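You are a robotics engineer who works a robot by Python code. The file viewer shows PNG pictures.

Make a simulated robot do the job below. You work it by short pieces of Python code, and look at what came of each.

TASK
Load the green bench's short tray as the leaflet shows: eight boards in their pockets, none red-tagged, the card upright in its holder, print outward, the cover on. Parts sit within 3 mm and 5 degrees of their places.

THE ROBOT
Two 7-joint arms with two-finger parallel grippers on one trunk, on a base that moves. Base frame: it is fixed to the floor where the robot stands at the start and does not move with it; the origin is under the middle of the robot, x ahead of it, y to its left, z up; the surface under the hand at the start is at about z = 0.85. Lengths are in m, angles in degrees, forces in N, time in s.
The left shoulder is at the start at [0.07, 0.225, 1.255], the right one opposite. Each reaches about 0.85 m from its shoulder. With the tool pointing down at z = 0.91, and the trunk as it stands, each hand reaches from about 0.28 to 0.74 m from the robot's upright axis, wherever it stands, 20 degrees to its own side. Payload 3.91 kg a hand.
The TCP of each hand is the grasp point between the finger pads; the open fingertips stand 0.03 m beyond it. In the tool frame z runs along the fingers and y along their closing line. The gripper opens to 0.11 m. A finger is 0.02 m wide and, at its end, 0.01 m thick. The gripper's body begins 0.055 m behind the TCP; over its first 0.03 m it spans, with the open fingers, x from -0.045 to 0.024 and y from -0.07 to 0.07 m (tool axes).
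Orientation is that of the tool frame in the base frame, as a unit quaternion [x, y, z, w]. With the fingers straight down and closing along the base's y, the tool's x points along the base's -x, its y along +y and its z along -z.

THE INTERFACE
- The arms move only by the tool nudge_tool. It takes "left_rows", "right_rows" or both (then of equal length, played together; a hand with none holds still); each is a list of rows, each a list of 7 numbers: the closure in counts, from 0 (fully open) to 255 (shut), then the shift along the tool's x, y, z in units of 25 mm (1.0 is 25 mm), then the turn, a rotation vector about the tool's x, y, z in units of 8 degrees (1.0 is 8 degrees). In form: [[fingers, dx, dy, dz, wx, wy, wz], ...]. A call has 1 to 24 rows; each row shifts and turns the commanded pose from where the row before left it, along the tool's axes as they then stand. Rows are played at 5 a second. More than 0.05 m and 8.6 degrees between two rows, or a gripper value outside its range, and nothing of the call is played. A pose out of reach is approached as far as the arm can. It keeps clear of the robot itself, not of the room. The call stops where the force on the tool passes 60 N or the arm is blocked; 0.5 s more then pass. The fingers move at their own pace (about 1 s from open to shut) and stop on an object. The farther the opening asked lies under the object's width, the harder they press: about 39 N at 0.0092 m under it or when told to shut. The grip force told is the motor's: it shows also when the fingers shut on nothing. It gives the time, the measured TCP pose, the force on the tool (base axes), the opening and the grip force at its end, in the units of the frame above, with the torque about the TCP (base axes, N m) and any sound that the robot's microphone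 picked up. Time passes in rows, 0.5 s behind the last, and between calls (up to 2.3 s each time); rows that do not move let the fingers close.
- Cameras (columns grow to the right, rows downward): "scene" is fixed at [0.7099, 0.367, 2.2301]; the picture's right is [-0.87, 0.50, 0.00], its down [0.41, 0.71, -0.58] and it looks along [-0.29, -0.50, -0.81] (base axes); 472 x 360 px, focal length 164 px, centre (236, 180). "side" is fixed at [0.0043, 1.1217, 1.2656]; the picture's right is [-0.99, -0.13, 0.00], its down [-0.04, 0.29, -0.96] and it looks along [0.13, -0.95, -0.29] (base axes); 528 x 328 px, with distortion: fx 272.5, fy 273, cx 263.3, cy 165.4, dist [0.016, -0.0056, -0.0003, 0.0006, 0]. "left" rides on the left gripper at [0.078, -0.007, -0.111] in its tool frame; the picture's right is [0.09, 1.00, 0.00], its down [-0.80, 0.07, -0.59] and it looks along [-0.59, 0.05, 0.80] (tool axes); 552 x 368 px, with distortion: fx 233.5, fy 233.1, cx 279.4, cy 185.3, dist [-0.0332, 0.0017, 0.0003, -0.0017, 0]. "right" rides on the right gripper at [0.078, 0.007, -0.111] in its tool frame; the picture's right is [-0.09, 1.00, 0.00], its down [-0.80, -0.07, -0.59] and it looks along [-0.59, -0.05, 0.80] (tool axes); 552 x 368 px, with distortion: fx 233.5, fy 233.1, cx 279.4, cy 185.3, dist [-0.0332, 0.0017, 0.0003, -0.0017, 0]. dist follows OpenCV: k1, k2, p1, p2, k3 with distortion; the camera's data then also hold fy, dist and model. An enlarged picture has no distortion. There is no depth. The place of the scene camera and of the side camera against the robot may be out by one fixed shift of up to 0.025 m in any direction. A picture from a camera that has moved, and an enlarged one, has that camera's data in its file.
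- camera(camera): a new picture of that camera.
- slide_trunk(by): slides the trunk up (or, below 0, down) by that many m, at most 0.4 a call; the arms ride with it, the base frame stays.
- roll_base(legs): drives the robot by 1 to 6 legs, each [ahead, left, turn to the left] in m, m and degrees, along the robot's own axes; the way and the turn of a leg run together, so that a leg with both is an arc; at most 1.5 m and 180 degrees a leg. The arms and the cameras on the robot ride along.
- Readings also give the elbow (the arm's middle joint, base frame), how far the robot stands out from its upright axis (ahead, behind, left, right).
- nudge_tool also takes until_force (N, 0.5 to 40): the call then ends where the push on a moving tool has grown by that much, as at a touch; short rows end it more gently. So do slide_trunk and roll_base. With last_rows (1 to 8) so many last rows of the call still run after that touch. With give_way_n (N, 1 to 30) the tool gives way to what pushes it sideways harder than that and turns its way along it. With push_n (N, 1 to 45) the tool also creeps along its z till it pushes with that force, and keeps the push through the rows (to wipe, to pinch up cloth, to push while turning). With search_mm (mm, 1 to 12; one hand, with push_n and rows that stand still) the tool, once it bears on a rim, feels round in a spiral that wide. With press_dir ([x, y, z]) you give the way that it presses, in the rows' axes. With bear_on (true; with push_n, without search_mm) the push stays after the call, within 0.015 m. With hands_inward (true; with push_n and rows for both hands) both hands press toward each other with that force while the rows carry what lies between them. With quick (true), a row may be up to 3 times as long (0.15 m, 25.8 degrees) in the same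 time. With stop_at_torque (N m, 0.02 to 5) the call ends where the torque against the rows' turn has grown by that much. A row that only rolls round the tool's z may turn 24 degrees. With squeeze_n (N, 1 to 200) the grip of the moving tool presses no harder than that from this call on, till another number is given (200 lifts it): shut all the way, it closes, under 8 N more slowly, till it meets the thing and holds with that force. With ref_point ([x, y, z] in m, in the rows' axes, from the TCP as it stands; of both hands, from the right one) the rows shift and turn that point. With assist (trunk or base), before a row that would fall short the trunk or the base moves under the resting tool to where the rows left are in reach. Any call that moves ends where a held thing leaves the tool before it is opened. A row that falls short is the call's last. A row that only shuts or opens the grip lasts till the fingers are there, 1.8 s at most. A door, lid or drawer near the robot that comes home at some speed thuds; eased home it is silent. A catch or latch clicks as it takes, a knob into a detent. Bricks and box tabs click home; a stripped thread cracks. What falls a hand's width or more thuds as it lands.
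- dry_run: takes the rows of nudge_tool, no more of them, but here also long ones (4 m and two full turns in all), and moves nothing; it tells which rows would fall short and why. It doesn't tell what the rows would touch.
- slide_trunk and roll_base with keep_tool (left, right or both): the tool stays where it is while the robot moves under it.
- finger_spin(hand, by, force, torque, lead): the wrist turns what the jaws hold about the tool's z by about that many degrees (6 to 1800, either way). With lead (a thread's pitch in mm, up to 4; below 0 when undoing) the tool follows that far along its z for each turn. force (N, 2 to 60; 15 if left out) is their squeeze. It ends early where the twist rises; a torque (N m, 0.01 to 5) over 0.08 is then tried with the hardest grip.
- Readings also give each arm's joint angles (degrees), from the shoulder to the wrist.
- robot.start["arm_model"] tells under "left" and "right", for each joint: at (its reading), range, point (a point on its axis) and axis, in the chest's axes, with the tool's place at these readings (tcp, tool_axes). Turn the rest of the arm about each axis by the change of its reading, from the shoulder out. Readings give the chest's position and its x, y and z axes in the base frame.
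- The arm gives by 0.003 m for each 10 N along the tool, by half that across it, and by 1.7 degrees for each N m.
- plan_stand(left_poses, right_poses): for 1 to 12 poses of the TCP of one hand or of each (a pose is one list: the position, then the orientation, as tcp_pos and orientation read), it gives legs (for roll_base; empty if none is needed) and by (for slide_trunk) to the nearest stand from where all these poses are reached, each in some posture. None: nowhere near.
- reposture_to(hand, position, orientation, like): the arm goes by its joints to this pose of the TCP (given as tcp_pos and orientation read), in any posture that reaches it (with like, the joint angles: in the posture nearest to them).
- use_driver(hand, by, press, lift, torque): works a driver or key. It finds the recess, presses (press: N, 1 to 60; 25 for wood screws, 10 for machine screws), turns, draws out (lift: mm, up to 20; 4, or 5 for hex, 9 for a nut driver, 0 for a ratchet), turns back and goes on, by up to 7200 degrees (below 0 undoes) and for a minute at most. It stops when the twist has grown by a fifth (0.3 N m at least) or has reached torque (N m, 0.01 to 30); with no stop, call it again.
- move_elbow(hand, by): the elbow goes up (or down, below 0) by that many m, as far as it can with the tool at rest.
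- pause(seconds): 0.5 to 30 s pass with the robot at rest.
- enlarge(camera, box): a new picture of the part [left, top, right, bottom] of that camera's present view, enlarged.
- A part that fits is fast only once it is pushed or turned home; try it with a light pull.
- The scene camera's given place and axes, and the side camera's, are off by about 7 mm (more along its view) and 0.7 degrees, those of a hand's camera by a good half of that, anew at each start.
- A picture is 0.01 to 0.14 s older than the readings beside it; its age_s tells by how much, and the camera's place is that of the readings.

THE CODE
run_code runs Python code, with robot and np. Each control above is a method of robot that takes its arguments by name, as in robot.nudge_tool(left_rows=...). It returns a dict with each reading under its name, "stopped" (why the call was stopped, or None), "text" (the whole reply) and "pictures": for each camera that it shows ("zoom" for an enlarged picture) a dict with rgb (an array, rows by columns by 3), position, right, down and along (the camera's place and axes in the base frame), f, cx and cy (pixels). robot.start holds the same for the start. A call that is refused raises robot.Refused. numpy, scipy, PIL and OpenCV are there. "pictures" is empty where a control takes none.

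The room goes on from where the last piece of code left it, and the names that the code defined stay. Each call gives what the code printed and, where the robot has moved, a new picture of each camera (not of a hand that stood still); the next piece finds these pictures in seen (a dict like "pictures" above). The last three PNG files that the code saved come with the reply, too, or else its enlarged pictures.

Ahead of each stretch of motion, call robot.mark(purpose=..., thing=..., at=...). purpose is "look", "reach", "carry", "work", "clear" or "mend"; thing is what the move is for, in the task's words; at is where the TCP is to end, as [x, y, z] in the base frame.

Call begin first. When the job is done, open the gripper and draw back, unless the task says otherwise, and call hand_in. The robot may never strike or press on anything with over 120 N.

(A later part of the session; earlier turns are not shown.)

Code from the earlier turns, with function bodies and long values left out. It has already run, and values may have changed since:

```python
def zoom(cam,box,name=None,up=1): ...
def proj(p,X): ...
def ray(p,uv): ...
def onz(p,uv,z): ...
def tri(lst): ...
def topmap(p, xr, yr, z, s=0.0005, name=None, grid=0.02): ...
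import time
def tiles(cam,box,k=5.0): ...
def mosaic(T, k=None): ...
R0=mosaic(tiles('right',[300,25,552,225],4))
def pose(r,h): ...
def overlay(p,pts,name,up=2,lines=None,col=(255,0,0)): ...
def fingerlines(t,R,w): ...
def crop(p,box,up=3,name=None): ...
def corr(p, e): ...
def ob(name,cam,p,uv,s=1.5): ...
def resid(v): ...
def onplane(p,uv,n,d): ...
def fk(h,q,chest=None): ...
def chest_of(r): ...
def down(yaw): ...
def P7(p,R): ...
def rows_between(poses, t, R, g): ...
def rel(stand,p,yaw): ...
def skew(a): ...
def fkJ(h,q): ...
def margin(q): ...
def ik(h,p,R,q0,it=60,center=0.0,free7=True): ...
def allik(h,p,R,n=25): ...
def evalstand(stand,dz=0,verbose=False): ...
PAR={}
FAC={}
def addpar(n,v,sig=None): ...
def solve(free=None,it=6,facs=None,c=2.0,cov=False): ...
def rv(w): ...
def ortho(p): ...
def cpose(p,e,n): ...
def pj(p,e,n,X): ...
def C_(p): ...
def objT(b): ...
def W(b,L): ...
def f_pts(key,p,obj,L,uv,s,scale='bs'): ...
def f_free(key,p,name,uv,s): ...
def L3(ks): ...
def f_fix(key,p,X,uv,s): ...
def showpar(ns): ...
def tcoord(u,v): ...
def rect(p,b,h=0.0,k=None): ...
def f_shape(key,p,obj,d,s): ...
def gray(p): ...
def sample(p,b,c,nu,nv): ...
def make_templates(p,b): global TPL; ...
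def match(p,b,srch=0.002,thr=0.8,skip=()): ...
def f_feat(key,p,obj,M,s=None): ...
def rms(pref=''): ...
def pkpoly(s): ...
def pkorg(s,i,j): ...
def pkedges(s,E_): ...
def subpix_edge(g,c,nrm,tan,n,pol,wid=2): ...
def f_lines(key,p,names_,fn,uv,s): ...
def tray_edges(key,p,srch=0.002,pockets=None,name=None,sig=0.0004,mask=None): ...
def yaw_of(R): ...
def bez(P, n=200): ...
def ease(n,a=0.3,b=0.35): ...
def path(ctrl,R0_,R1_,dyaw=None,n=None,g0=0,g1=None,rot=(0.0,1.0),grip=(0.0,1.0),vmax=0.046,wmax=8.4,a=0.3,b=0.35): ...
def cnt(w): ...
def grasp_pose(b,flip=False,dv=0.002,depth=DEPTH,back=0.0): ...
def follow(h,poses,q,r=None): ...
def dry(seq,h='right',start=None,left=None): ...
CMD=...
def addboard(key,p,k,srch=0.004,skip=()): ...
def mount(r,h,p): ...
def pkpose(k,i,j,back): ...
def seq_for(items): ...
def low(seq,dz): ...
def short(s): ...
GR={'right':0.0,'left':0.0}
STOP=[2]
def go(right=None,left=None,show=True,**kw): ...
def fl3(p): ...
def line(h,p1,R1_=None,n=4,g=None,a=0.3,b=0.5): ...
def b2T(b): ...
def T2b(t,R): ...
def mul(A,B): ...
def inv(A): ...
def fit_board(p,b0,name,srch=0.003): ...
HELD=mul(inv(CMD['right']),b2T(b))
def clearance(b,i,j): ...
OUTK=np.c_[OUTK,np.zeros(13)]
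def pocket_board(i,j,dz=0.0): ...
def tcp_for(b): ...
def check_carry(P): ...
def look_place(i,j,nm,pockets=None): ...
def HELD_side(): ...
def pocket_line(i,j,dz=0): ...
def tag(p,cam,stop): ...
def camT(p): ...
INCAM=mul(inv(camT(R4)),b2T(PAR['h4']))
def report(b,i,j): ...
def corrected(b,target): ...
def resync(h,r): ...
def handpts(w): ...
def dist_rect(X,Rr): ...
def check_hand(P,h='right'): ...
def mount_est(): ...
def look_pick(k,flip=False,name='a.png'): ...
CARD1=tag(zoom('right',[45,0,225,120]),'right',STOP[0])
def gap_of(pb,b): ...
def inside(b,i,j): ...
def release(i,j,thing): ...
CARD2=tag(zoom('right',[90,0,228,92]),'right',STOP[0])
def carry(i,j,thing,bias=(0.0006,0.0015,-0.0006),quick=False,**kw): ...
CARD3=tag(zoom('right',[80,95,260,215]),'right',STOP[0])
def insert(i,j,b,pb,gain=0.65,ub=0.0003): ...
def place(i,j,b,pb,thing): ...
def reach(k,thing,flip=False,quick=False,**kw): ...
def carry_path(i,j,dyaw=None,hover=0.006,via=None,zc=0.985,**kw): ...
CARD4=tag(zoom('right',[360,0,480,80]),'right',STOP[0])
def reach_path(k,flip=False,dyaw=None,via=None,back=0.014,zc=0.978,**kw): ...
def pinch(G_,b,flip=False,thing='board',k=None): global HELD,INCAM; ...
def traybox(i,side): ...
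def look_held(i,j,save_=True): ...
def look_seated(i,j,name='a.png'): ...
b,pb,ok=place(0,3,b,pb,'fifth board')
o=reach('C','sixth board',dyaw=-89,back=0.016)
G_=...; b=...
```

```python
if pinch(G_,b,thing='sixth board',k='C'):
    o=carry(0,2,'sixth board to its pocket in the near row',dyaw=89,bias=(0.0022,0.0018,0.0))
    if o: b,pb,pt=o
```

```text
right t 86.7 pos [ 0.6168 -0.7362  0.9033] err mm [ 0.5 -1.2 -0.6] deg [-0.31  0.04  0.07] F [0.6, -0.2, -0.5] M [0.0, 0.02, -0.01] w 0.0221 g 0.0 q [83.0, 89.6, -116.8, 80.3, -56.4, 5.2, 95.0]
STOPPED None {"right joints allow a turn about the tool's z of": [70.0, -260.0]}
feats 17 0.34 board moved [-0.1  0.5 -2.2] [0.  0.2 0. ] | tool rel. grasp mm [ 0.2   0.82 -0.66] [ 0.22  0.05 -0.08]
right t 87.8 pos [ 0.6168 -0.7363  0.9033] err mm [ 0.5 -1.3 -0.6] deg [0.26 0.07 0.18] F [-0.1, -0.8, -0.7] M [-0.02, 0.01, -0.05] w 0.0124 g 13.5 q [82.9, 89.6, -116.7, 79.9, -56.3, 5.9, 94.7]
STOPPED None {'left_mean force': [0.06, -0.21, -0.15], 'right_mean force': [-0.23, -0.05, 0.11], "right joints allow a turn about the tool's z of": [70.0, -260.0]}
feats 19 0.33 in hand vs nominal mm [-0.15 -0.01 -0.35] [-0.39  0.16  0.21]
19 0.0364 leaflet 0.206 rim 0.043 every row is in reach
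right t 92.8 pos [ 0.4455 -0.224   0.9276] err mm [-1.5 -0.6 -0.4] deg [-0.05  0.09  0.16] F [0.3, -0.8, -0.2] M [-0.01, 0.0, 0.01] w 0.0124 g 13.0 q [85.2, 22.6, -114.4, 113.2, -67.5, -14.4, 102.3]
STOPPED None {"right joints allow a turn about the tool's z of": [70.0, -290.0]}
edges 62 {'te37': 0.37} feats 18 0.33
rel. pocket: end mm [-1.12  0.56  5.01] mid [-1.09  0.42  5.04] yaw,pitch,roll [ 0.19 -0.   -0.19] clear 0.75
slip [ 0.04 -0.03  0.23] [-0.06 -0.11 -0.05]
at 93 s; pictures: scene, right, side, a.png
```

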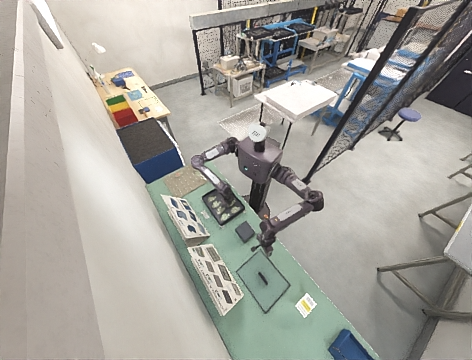

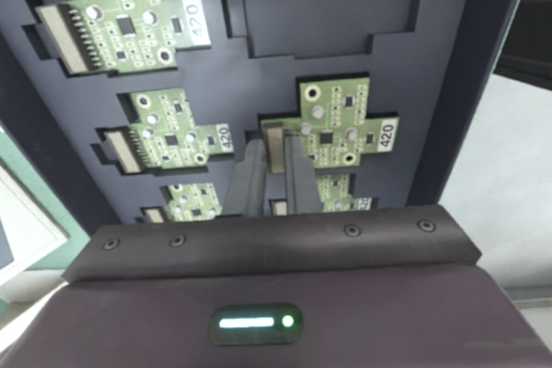

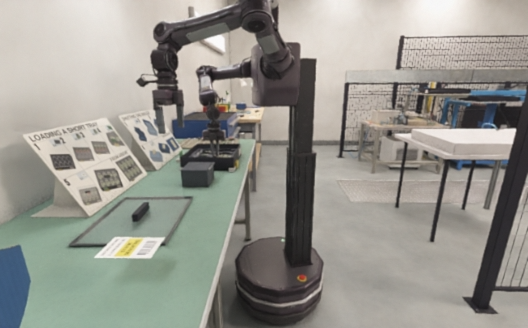

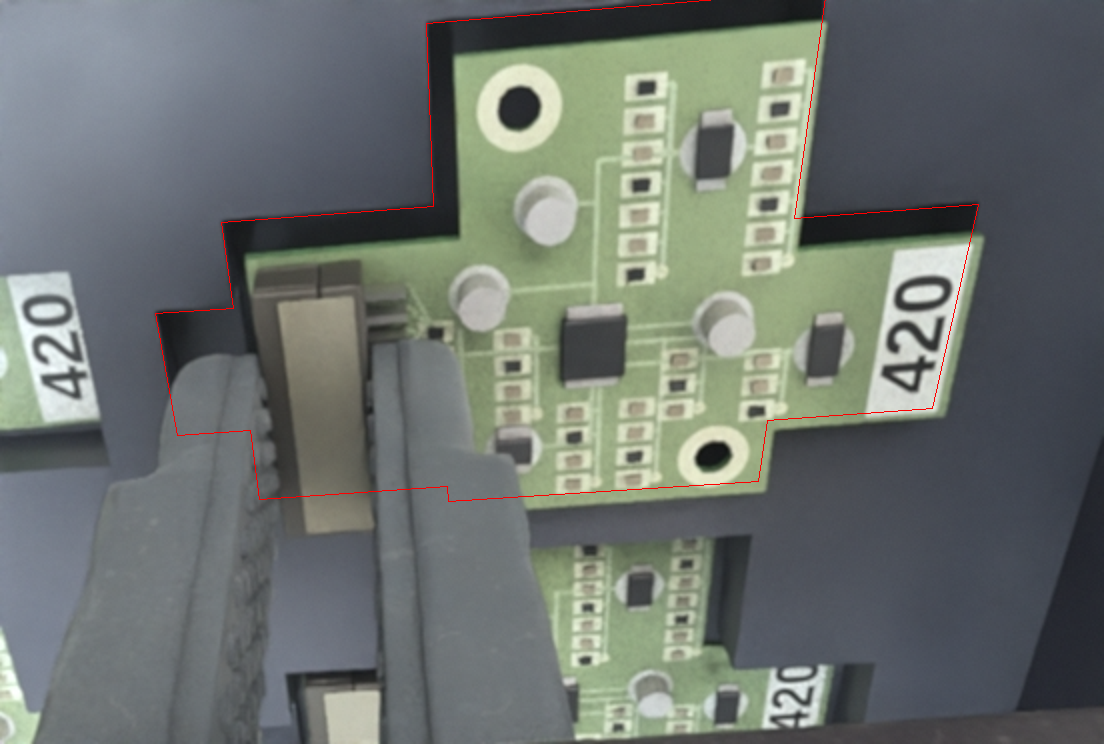

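```python
def seated(i,j):
    d=mul(inv(b2T(pocket_board(i,j))),b2T(PAR['s%d%d'%(i,j)])); zt=(d[0]+d[1].apply(OUTK))[:,2]; return zt.max()<-0.008
b,pb,pt=insert(0,2,b,pb,gain=0.75)
if inside(b,0,2):
    release(0,2,'sixth board')
    if seated(0,2):
        o=reach('B','seventh board',dyaw=-91,back=0.016)
        if o: G_,b=o
```

```text
right t 94.0 pos [ 0.4466 -0.2244  0.9187] err mm [-1.5 -0.6 -0.9] deg [-0.2   0.23  0.05] F [-0.1, -0.1, -0.8] M [0.0, -0.02, -0.02] w 0.0124 g 14.1 q [84.3, 22.6, -115.0, 112.2, -66.7, -15.0, 101.1]
STOPPED None {"right joints allow a turn about the tool's z of": [70.0, -290.0]}
edges 78 {'te38': 0.35} feats 18 0.36
rel. pocket: end mm [ 0.7  -0.99 -3.12] mid [ 0.73 -1.11 -3.01] yaw,pitch,roll [ 0.15  0.07 -0.38] clear 0.27
slip [0.03 0.01 0.19] [-0.21 -0.09 -0.04]
right t 94.8 pos [ 0.4462 -0.2245  0.919 ] err mm [-1.9 -0.7 -0.6] deg [-0.19  0.07  0.3 ] F [0.6, -0.6, -0.2] M [-0.01, 0.03, -0.01] w 0.0223 g 0.0 q [84.3, 22.8, -115.0, 112.4, -66.6, -15.3, 101.1]
STOPPED None {'left_mean force': [0.1, 0.04, -0.09], 'right_mean force': [-0.03, 0.11, 0.08], "right joints allow a turn about the tool's z of": [70.0, -290.0]}
edges 79 feats 14 0.55
rel. pocket: end mm [ 0.4  -1.12 -9.79] mid [ 0.43 -1.25 -9.69] yaw,pitch,roll [ 0.17  0.06 -0.33] clear 0.12
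19 leaflet 0.219 rim 0.031 every row is in reach
right t 99.5 pos [ 0.5573 -0.7543  0.9102] err mm [-0.5 -1.  -2.5] deg [-0.14  0.16  0.03] F [0.1, 0.9, 1.0] M [-0.01, 0.01, 0.03] w 0.0223 g 0.0 q [83.9, 89.2, -117.9, 77.9, -69.7, 7.3, 94.0]
STOPPED None {"right joints allow a turn about the tool's z of": [70.0, -260.0]}
feats 19 0.26 board moved [-0.3 -0.9 -0.3] [-0.1  0.3 -0.1] | tool rel. grasp mm [ -0.34  -1.28 -14.64] [ 0.42  0.2  -0.06]
at 100 s; pictures: scene, right, side, b.png, a.png
```

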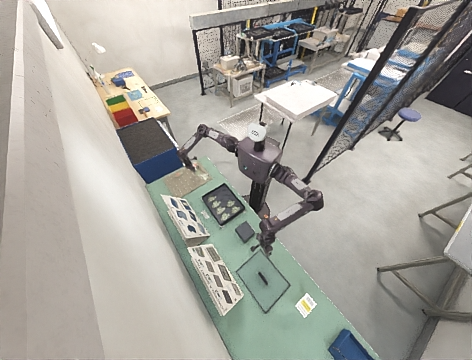

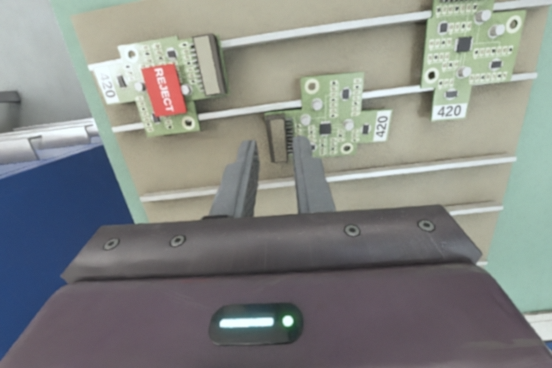

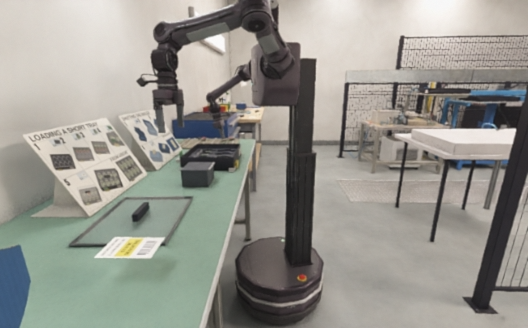

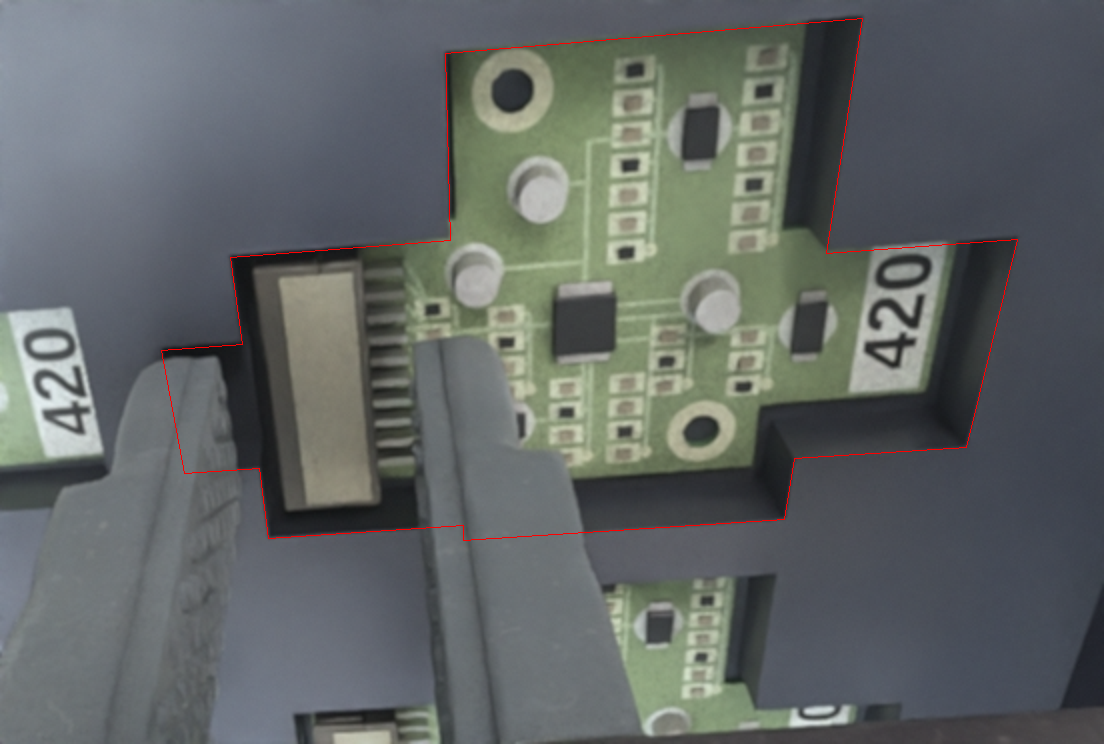

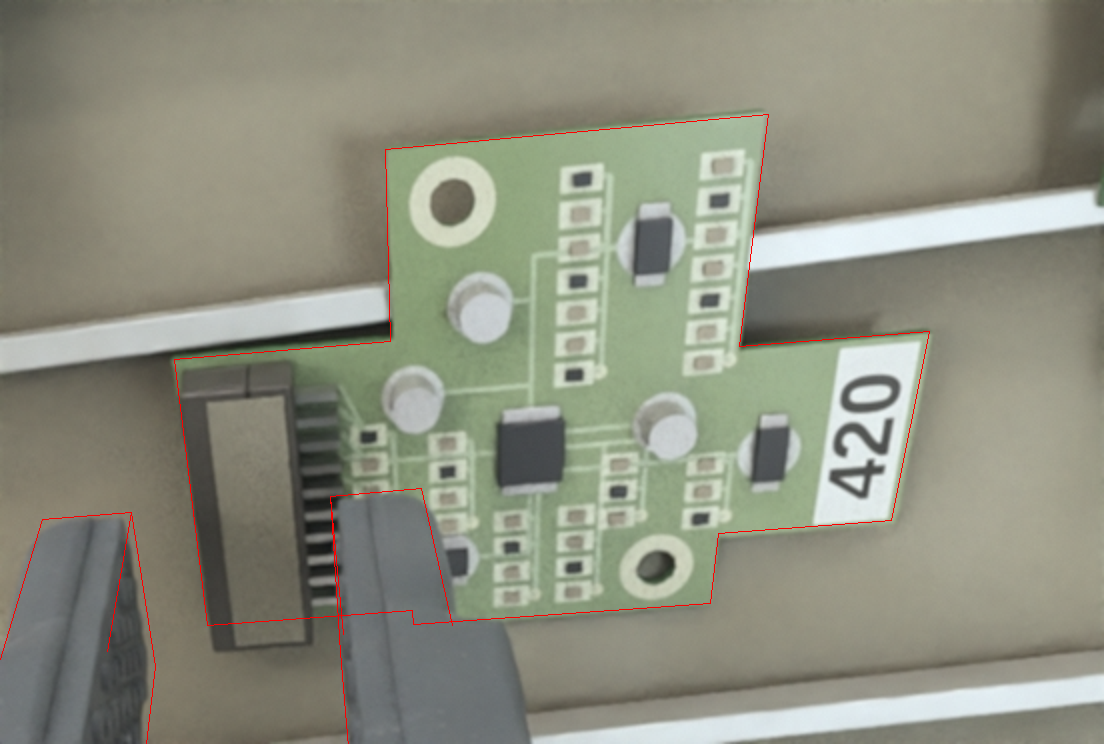

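```python
if pinch(G_,b,thing='seventh board',k='B'):
    o=carry(0,1,'seventh board to its pocket in the near row',dyaw=91,bias=(0.0028,0.0014,0.0))
    if o: b,pb,pt=o
```

```text
right t 100.5 pos [ 0.5549 -0.7544  0.8978] err mm [ 0.8 -2.1 -0.7] deg [-0.07  0.24  0.36] F [0.6, -0.1, 0.6] M [0.03, 0.03, -0.02] w 0.0223 g 0.0 q [81.9, 88.4, -118.9, 77.6, -66.5, 8.4, 94.7]
STOPPED None {"right joints allow a turn about the tool's z of": [70.0, -260.0]}
feats 17 0.31 board moved [-0.1  1.3 -0.9] [ 0.1  0.3 -0. ] | tool rel. grasp mm [-0.08  0.74 -0.89] [-0.02  0.04 -0.16]
right t 102.0 pos [ 0.5553 -0.7544  0.898 ] err mm [ 1.2 -2.1 -0.5] deg [-0.09  0.23  0.25] F [-0.6, 0.4, 0.0] M [0.02, 0.0, -0.02] w 0.0123 g 13.9 q [81.9, 88.3, -118.8, 77.5, -66.6, 8.4, 94.7]
STOPPED None {'left_mean force': [0.17, -0.1, 0.03], 'right_mean force': [-0.08, 0.08, 0.06], "right joints allow a turn about the tool's z of": [70.0, -260.0]}
feats 19 0.33 in hand vs nominal mm [-0.12 -0.61 -0.87] [-0.37 -0.07  0.19]
19 0.033 leaflet 0.231 rim 0.042 every row is in reach
right t 107.0 pos [ 0.4545 -0.2969  0.9279] err mm [-0.9 -2.1 -0.7] deg [-0.21  0.01  0.02] F [1.2, 0.1, 0.2] M [-0.01, 0.0, -0.04] w 0.0123 g 14.3 q [85.2, 37.9, -116.2, 121.9, -66.9, -18.3, 94.6]
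STOPPED None {"right joints allow a turn about the tool's z of": [80.0, -270.0]}
edges 61 {'te43': 0.19} feats 19 0.38
rel. pocket: end mm [ 0.48 -1.84  5.16] mid [ 0.5  -1.96  5.31] yaw,pitch,roll [ 0.16  0.13 -0.32] clear -0.59
slip [ 0.    0.03 -0.12] [-0.04  0.11 -0.04]
at 107 s; pictures: scene, right, side, a.png
```

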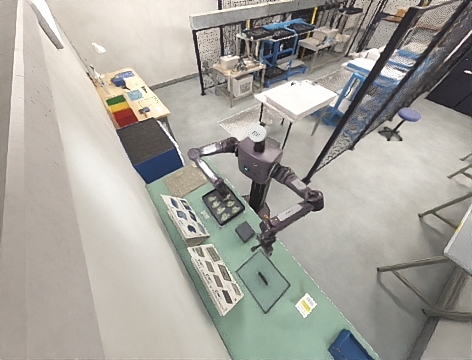

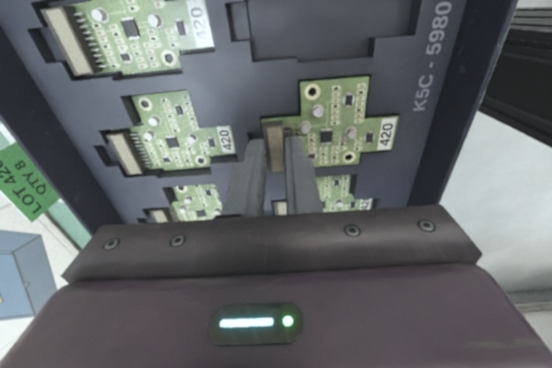

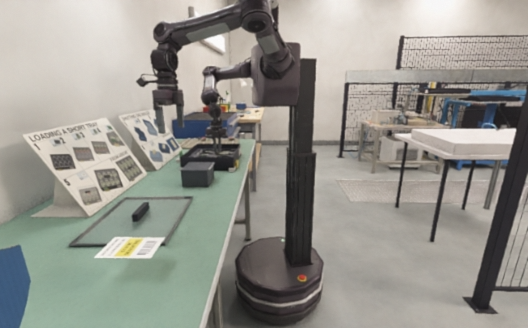

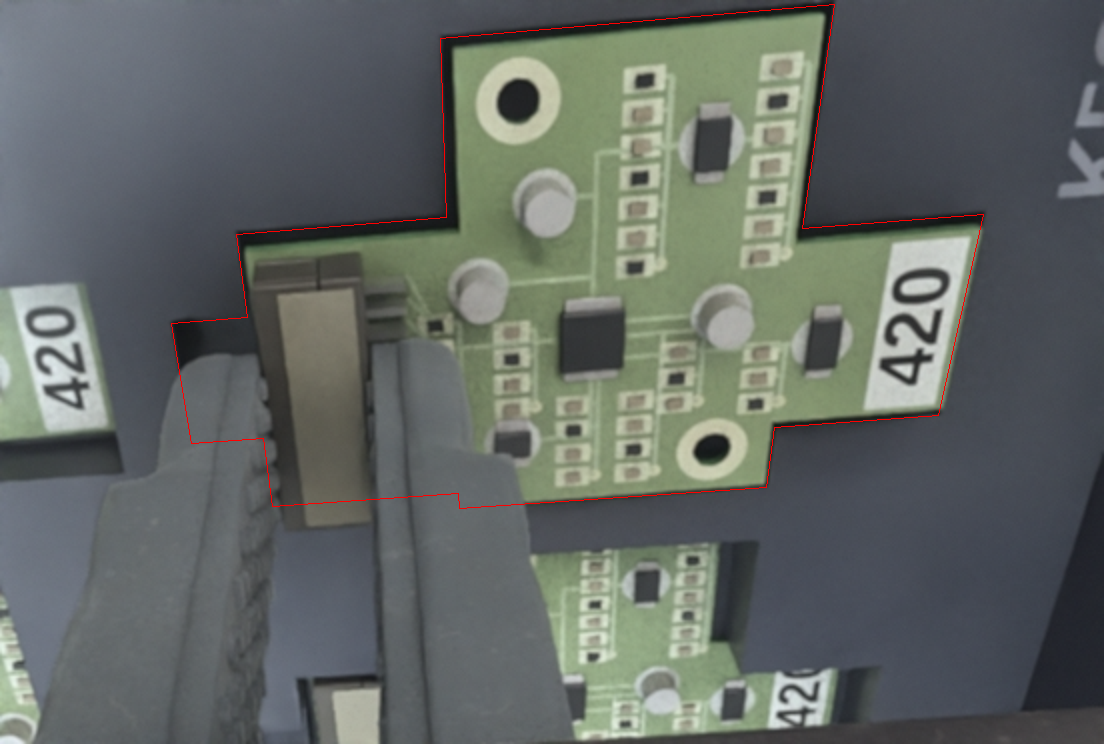

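```python
b,pb,ok=place(0,1,b,pb,'seventh board'); print(ok)
if ok and seated(0,1):
    o=reach('A','eighth board',True,back=0.016)
    if o: G_,b=o
```

```text
right t 107.7 pos [ 0.4541 -0.2948  0.9268] err mm [-0.7 -1.4 -0.1] deg [-0.2   0.01  0.13] F [0.5, -0.2, -0.8] M [0.0, 0.03, -0.03] w 0.0123 g 13.8 q [84.9, 37.7, -116.2, 121.9, -66.6, -18.9, 94.8]
STOPPED None {"right joints allow a turn about the tool's z of": [80.0, -270.0]}
edges 60 {'te44': 0.37} feats 19 0.36
rel. pocket: end mm [-0.32  0.56  4.09] mid [-0.29  0.42  4.05] yaw,pitch,roll [ 0.18 -0.06 -0.  ] clear 1.03
slip [ 0.    0.02 -0.13] [-0.04  0.12 -0.05]
right t 108.9 pos [ 0.4551 -0.2952  0.9187] err mm [-0.1 -1.5  0.2] deg [-0.19 -0.03  0.25] F [0.2, -0.8, 0.2] M [0.03, 0.03, 0.01] w 0.0123 g 14.0 q [83.8, 37.5, -116.8, 120.7, -65.5, -19.7, 93.6]
STOPPED None {"right joints allow a turn about the tool's z of": [80.0, -270.0]}
edges 74 {'te45': 0.38} feats 19 0.43
rel. pocket: end mm [ 0.58  0.19 -4.63] mid [ 0.61  0.05 -4.68] yaw,pitch,roll [ 0.18 -0.1  -0.16] clear 0.82
slip [-0.01  0.08 -0.16] [-0.22  0.08 -0.04]
right t 109.7 pos [ 0.4556 -0.2951  0.9182] err mm [ 0.4 -1.4 -0.3] deg [0.03 0.39 0.25] F [0.0, 0.2, -0.1] M [-0.01, -0.01, 0.01] w 0.022 g 0.1 q [83.7, 37.9, -116.7, 120.5, -65.2, -19.2, 92.9]
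STOPPED None {'left_mean force': [-0.27, 0.27, 0.17], 'right_mean force': [0.16, 0.04, 0.13], "right joints allow a turn about the tool's z of": [80.0, -270.0]}
edges 73 feats 14 0.39
rel. pocket: end mm [ 0.31  0.27 -9.66] mid [ 0.35  0.07 -9.57] yaw,pitch,roll [ 0.26  0.08 -0.24] clear 1.04
True
12 leaflet 0.226 rim 0.032 every row is in reach
right t 113.2 pos [ 0.4504 -0.6483  0.9185] err mm [-1.  -0.3 -0.2] deg [ 0.16 -0.03  0.14] F [-0.3, 0.0, 0.1] M [0.01, 0.0, 0.01] w 0.0221 g 0.2 q [86.7, 116.5, -122.0, 121.0, -58.2, -15.7, 14.0]
STOPPED None {"right joints allow a turn about the tool's z of": [160.0, -190.0]}
feats 13 0.25 board moved [-0.4  0.4 -0.3] [-0.2  0.4  0. ] | tool rel. grasp mm [  0.72   0.65 -17.02] [-0.28 -0.05 -0.29]
at 113 s; pictures: scene, right, side, b.png, a.png
```

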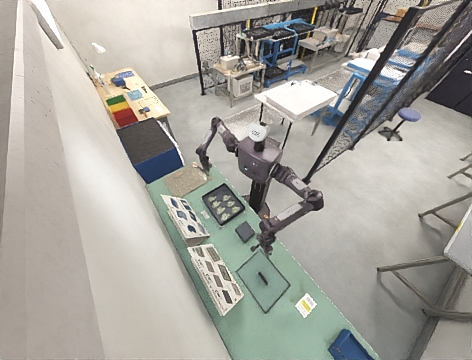

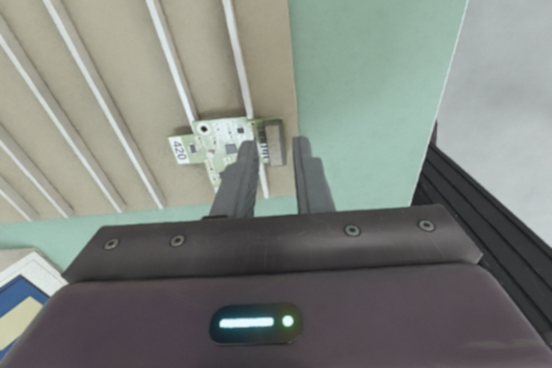

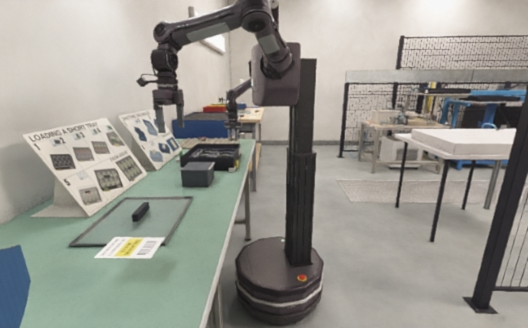

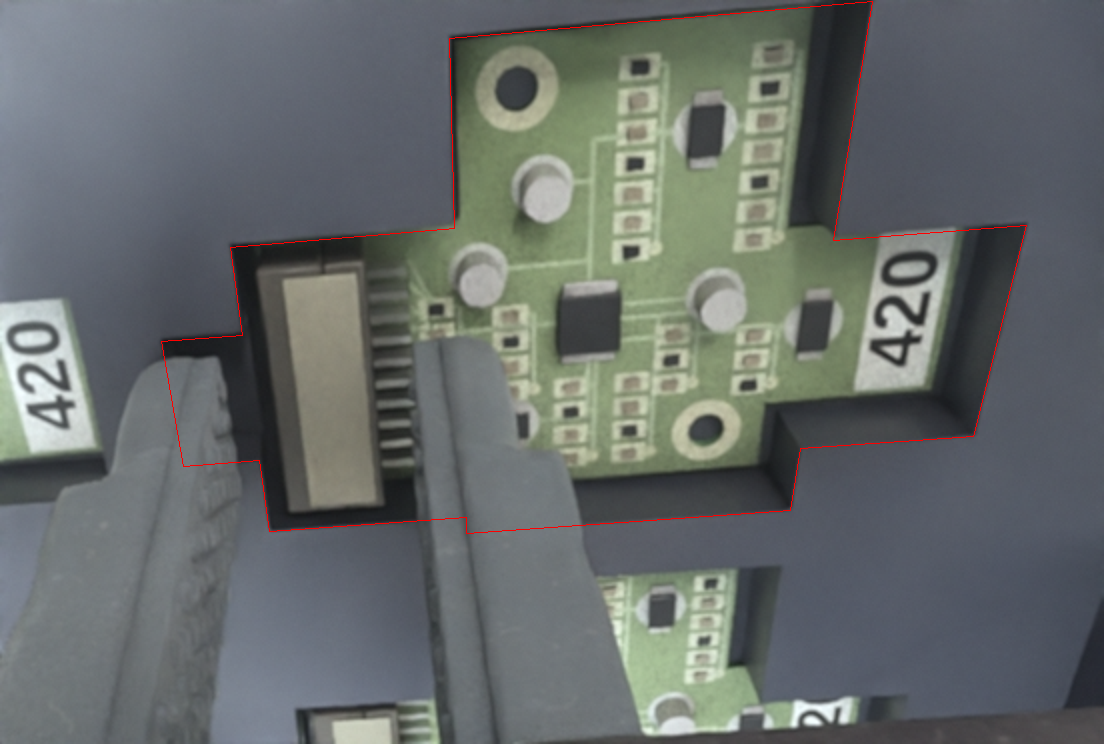

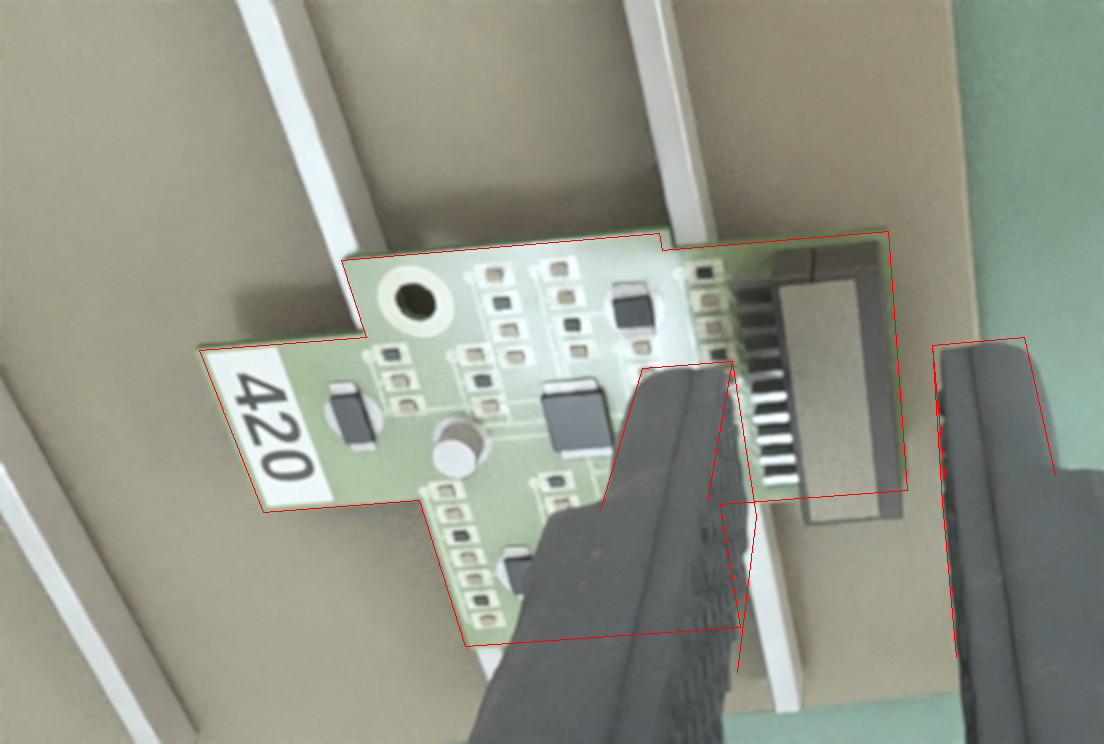

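```python
if pinch(G_,b,True,thing='eighth board',k='A'):
    o=carry(0,0,'eighth board to its pocket in the near row',dyaw=181,wmax=15,quick=True,rot=(0.16,0.80),bias=(0.0015,0.001,0.0))
    if o: b,pb,pt=o
```

```text
right t 114.3 pos [ 0.4524 -0.6484  0.9002] err mm [ 0.3 -1.2 -1.5] deg [0.18 0.26 0.42] F [0.0, 0.8, 0.2] M [-0.01, -0.03, 0.0] w 0.0221 g 0.2 q [88.9, 114.2, -127.6, 118.2, -54.5, -16.6, 12.9]
STOPPED None {"right joints allow a turn about the tool's z of": [170.0, -190.0]}
feats 10 0.11 board moved [ 1.   1.2 -0.5] [-0.1  0.4 -0.1] | tool rel. grasp mm [0.9  0.01 1.61] [-0.27 -0.11 -0.26]
right t 115.9 pos [ 0.4523 -0.6476  0.9035] err mm [ 0.3 -1.3  0.2] deg [ 0.02  0.25 -0.15] F [-0.2, 0.1, 1.6] M [-0.02, -0.03, 0.0] w 0.0122 g 13.6 q [88.8, 114.3, -127.2, 118.6, -54.8, -16.9, 13.7]
STOPPED None {'left_mean force': [0.02, -0.15, -0.13], 'right_mean force': [0.22, 0.17, 0.5], "right joints allow a turn about the tool's z of": [170.0, -190.0]}
feats 15 0.29 in hand vs nominal mm [-0.49 -0.45 -0.43] [-0.95  0.16 -0.08]
23 0.0247 leaflet 0.235 rim 0.039 every row is in reach
right t 121.5 pos [ 0.4618 -0.369   0.9277] err mm [-0.2 -1.9 -0.5] deg [ 0.08 -0.   -0.08] F [-0.2, -0.2, -0.1] M [0.04, 0.0, 0.03] w 0.0122 g 13.8 q [78.6, 57.1, -111.8, 127.4, -67.4, -23.9, -100.3]
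STOPPED None {"right joints allow a turn about the tool's z of": [270.0, -70.0]}
edges 59 {'te50': 0.2} feats 16 0.44
rel. pocket: end mm [-0.28  0.03  5.54] mid [-0.24 -0.16  5.29] yaw,pitch,roll [ 0.25 -0.25  0.41] clear 1.16
slip [0.16 0.35 0.56] [ 0.29 -0.22  0.21]
at 122 s; pictures: scene, right, side, a.png
```

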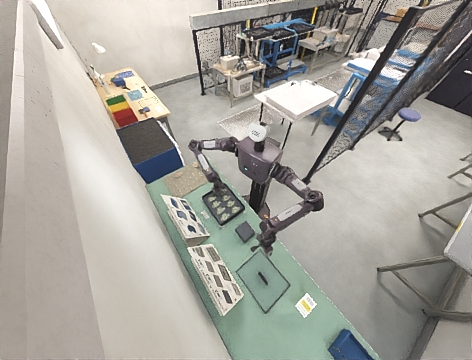

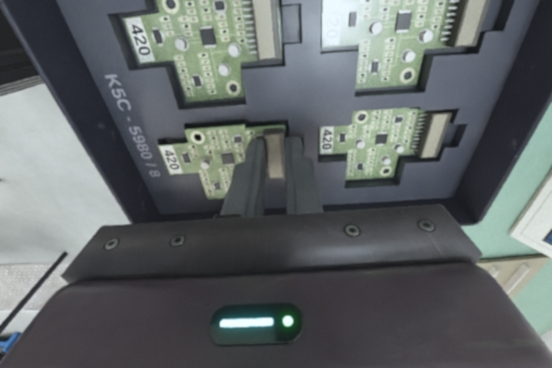

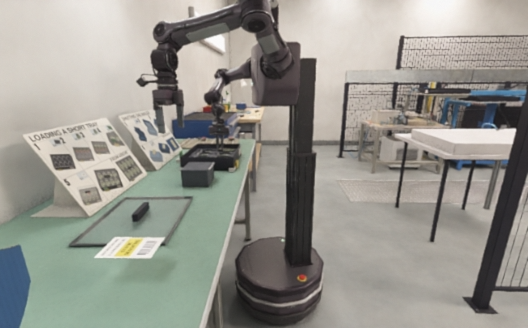

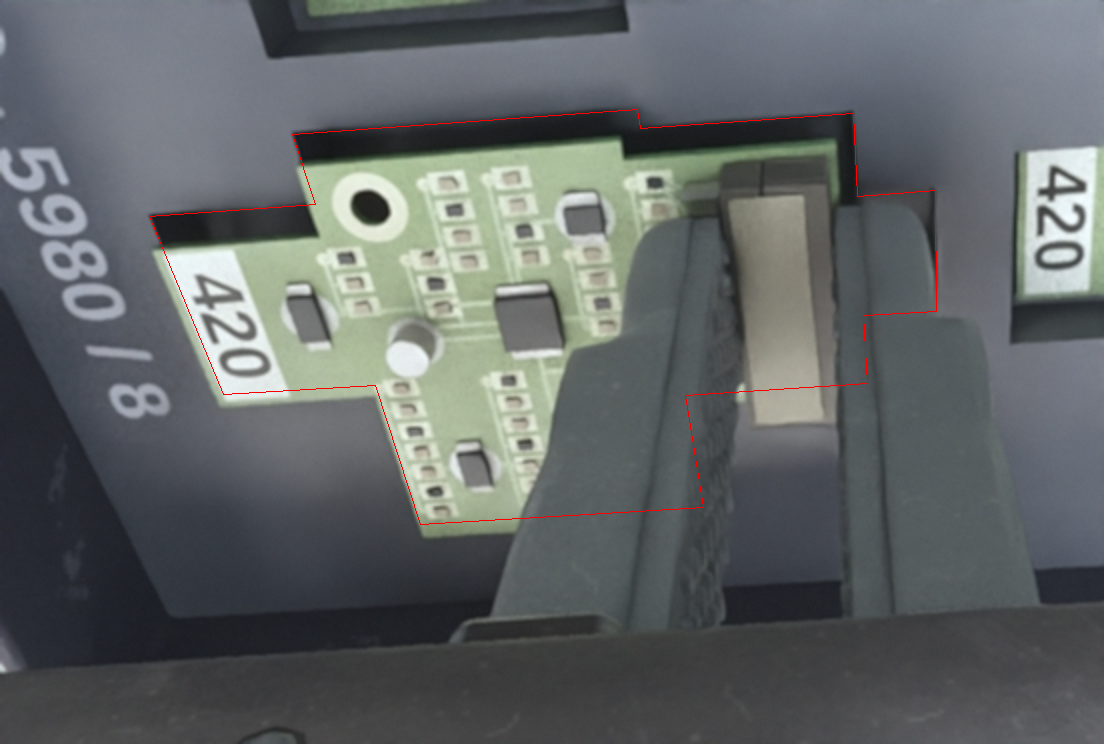

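```python
b,pb,pt=insert(0,0,b,pb,gain=0.5,ub=0.0)
if inside(b,0,0): release(0,0,'eighth board'); print(seated(0,0))
```

```text
right t 123.0 pos [ 0.4618 -0.368   0.9199] err mm [-0.4 -1.   0.4] deg [-0.13  0.27  0.05] F [0.7, 0.3, -0.1] M [0.02, 0.0, 0.01] w 0.0122 g 13.9 q [77.7, 56.1, -112.1, 125.9, -66.8, -24.1, -100.8]
STOPPED None {"right joints allow a turn about the tool's z of": [270.0, -70.0]}
edges 70 {'te51': 0.23} feats 15 0.4
rel. pocket: end mm [-0.23 -0.01 -2.54] mid [-0.19 -0.19 -2.35] yaw,pitch,roll [ 0.25  0.23 -0.06] clear 1.13
slip [0.1  0.22 0.28] [ 0.27 -0.09  0.17]
right t 123.7 pos [ 0.4598 -0.3672  0.9194] err mm [-2.4 -0.2 -0.1] deg [-0.21  0.19  0.05] F [0.5, 0.0, 0.4] M [0.01, 0.01, 0.0] w 0.0223 g 0.1 q [77.6, 55.9, -112.2, 125.9, -66.9, -24.2, -100.7]
STOPPED None {'left_mean force': [0.18, -0.03, -0.16], 'right_mean force': [0.06, -0.41, 0.06], "right joints allow a turn about the tool's z of": [270.0, -70.0]}
edges 72 feats 13 0.49
rel. pocket: end mm [-0.72  0.28 -9.58] mid [-0.66 -0.02 -9.61] yaw,pitch,roll [ 0.39 -0.01  0.16] clear 1.07
True
at 124 s; pictures: scene, right, side, a.png, b.png
```

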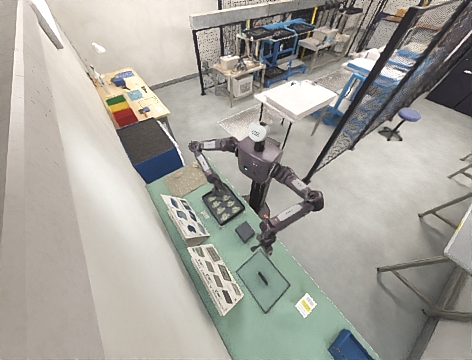

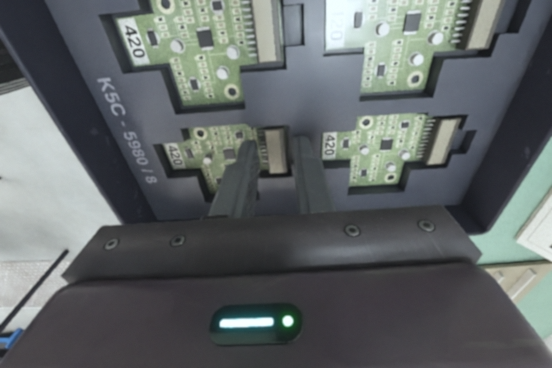

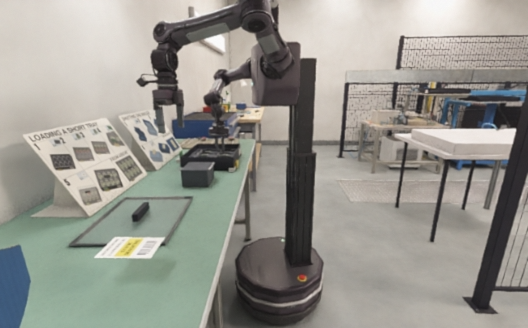

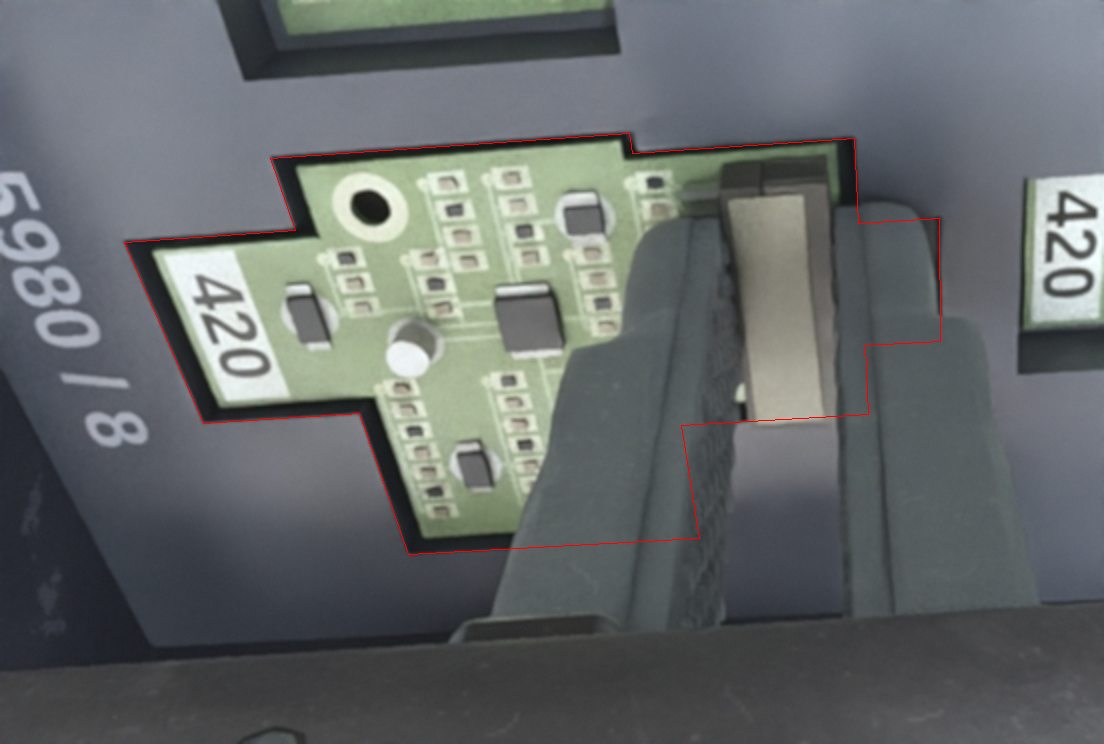

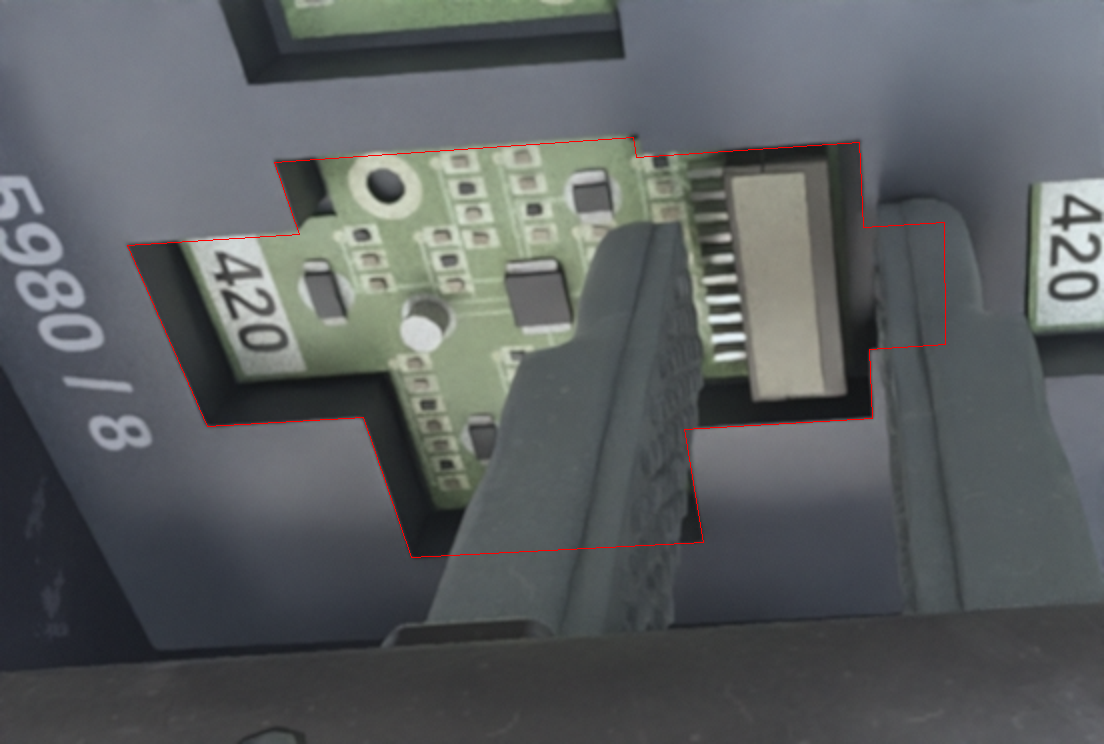

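```python
keep=[k for k in FAC if not(k.startswith('fth') or k.startswith('ftc') or k.startswith('ftg') or k.startswith('fts'))]
t0=time.time(); print(solve(it=3,facs=keep),time.time()-t0); showpar(['e_right','e_left','e_scene','e_side','tray','pk','bs'])
def c2(p): return C_(crop({k:v for k,v in p.items() if k!='_g'},(0,0,552,368),2))
K1,K2,K3,K4=[c2(p) for p in (CARD1,CARD2,CARD3,CARD4)]
def intray(X): t0,Rm=objT(PAR['tray']); return (np.asarray(X)-t0)@Rm
CP={}
for nm,l in {'top-y front':[(K1,(118,47)),(K2,(351,51)),(K3,(302,329)),(K4,(817,460))],'top-y back':[(K1,(98,48)),(K2,(333,51)),(K3,(289,331)),(K4,(846,456))],
 'top+y front':[(K2,(604,713)),(K3,(517,723))],'top+y back':[(K2,(591,717)),(K3,(507,728))],
 'base-y':[(K1,(440,70)),(K2,(553,66)),(K3,(478,177)),(K4,(461,397))],'base+y':[(K1,(670,633)),(K2,(736,629)),(K3,(629,546))],
 'stand near-y':[(K3,(577,68)),(K4,(193,608))],'stand far-y':[(K3,(292,99)),(K4,(681,552))],'stand near+y':[(K1,(838,710)),(K2,(898,712)),(K3,(765,590))],
 'stand bottom':[(K3,(623,28)),(K4,(117,572))],'slot near':[(K3,(440,82)),(K4,(420,583))],'slot far':[(K3,(424,84)),(K4,(449,578))]}.items():
    X,res=tri(l); CP[nm]=X; print(nm,X,np.round(res*1000,2),'tray frame',np.round(intray(X)*1000,1))
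d=CP['stand near+y']-CP['stand near-y']; d/=np.linalg.norm(d); print('slot bottom',onplane(K3,(473,55),d,CP['stand near-y']@d))
HR=crop({k:v for k,v in R0.items() if k!='_g'},(740,20,1014,160),4,'a.png')
HS=tag(zoom('side',[212,148,256,178]),'side',0); HS2=crop(HS,(0,0,528,328),2,'b.png')
HC_=tag(zoom('scene',[222,180,262,220]),'scene',0); HC2=crop(HC_,(0,0,472,360),2,'c.png')
```

```text
206.47955327502476 2.39284086227417
e_right [ 0.09  0.03 -0.11] [2.8 2.3 4.1]
e_left [0.03 0.29 0.23] [3.1 4.8 8.2]
e_scene [-0.55  0.37  0.1 ] [-1.6  9.3  1.7]
e_side [0.05 0.03 0.45] [-9.5  3.2 20.7]
tray [ 0.4707 -0.3689  0.8873] [ 6. -0.  0.]
pk [ 0.01   -0.026  -0.0265 -0.0699 -0.0919  0.0199  0.009  -0.0089 -0.0404 -0.0149  0.0129  0.0224  0.112   0.072   0.011 ]
bs [0.9951]
top-y front [ 0.6545 -0.2908  0.9095] [0.28 0.23 0.15 0.04] tray frame [191.1  58.4  22.1]
top-y back [ 0.6559 -0.2906  0.9097] [0.29 0.14 0.21 0.1 ] tray frame [192.5  58.4  22.4]
top+y front [ 0.6477 -0.2355  0.9085] [0.01 0.01] tray frame [190.1 114.1  21.2]
top+y back [ 0.6488 -0.2352  0.9092] [0.05 0.05] tray frame [191.2 114.2  21.9]
base-y [ 0.6546 -0.2908  0.8675] [0.48 0.32 0.2  0.03] tray frame [191.2  58.3 -19.8]
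base+y [ 0.6463 -0.2363  0.8712] [0.34 0.28 0.12] tray frame [188.6 113.4 -16.1]
stand near-y [ 0.6391 -0.305   0.8671] [0.28 0.28] tray frame [174.2  45.9 -20.2]
stand far-y [ 0.6748 -0.3002  0.8674] [0.18 0.18] tray frame [210.2  46.8 -19.9]
stand near+y [ 0.6289 -0.2262  0.8681] [0.53 0.3  0.27] tray frame [172.4 125.3 -19.2]
stand bottom [ 0.6392 -0.305   0.8499] [0.01 0.01] tray frame [174.3  45.9 -37.4]
slot near [ 0.656  -0.3028  0.8672] [0.12 0.12] tray frame [191.2  46.2 -20.1]
slot far [ 0.6581 -0.3025  0.867 ] [0.14 0.14] tray frame [193.4  46.4 -20.3]
slot bottom [ 0.6572 -0.3025  0.855 ]
at 124 s; pictures: a.png, b.png, c.png
```

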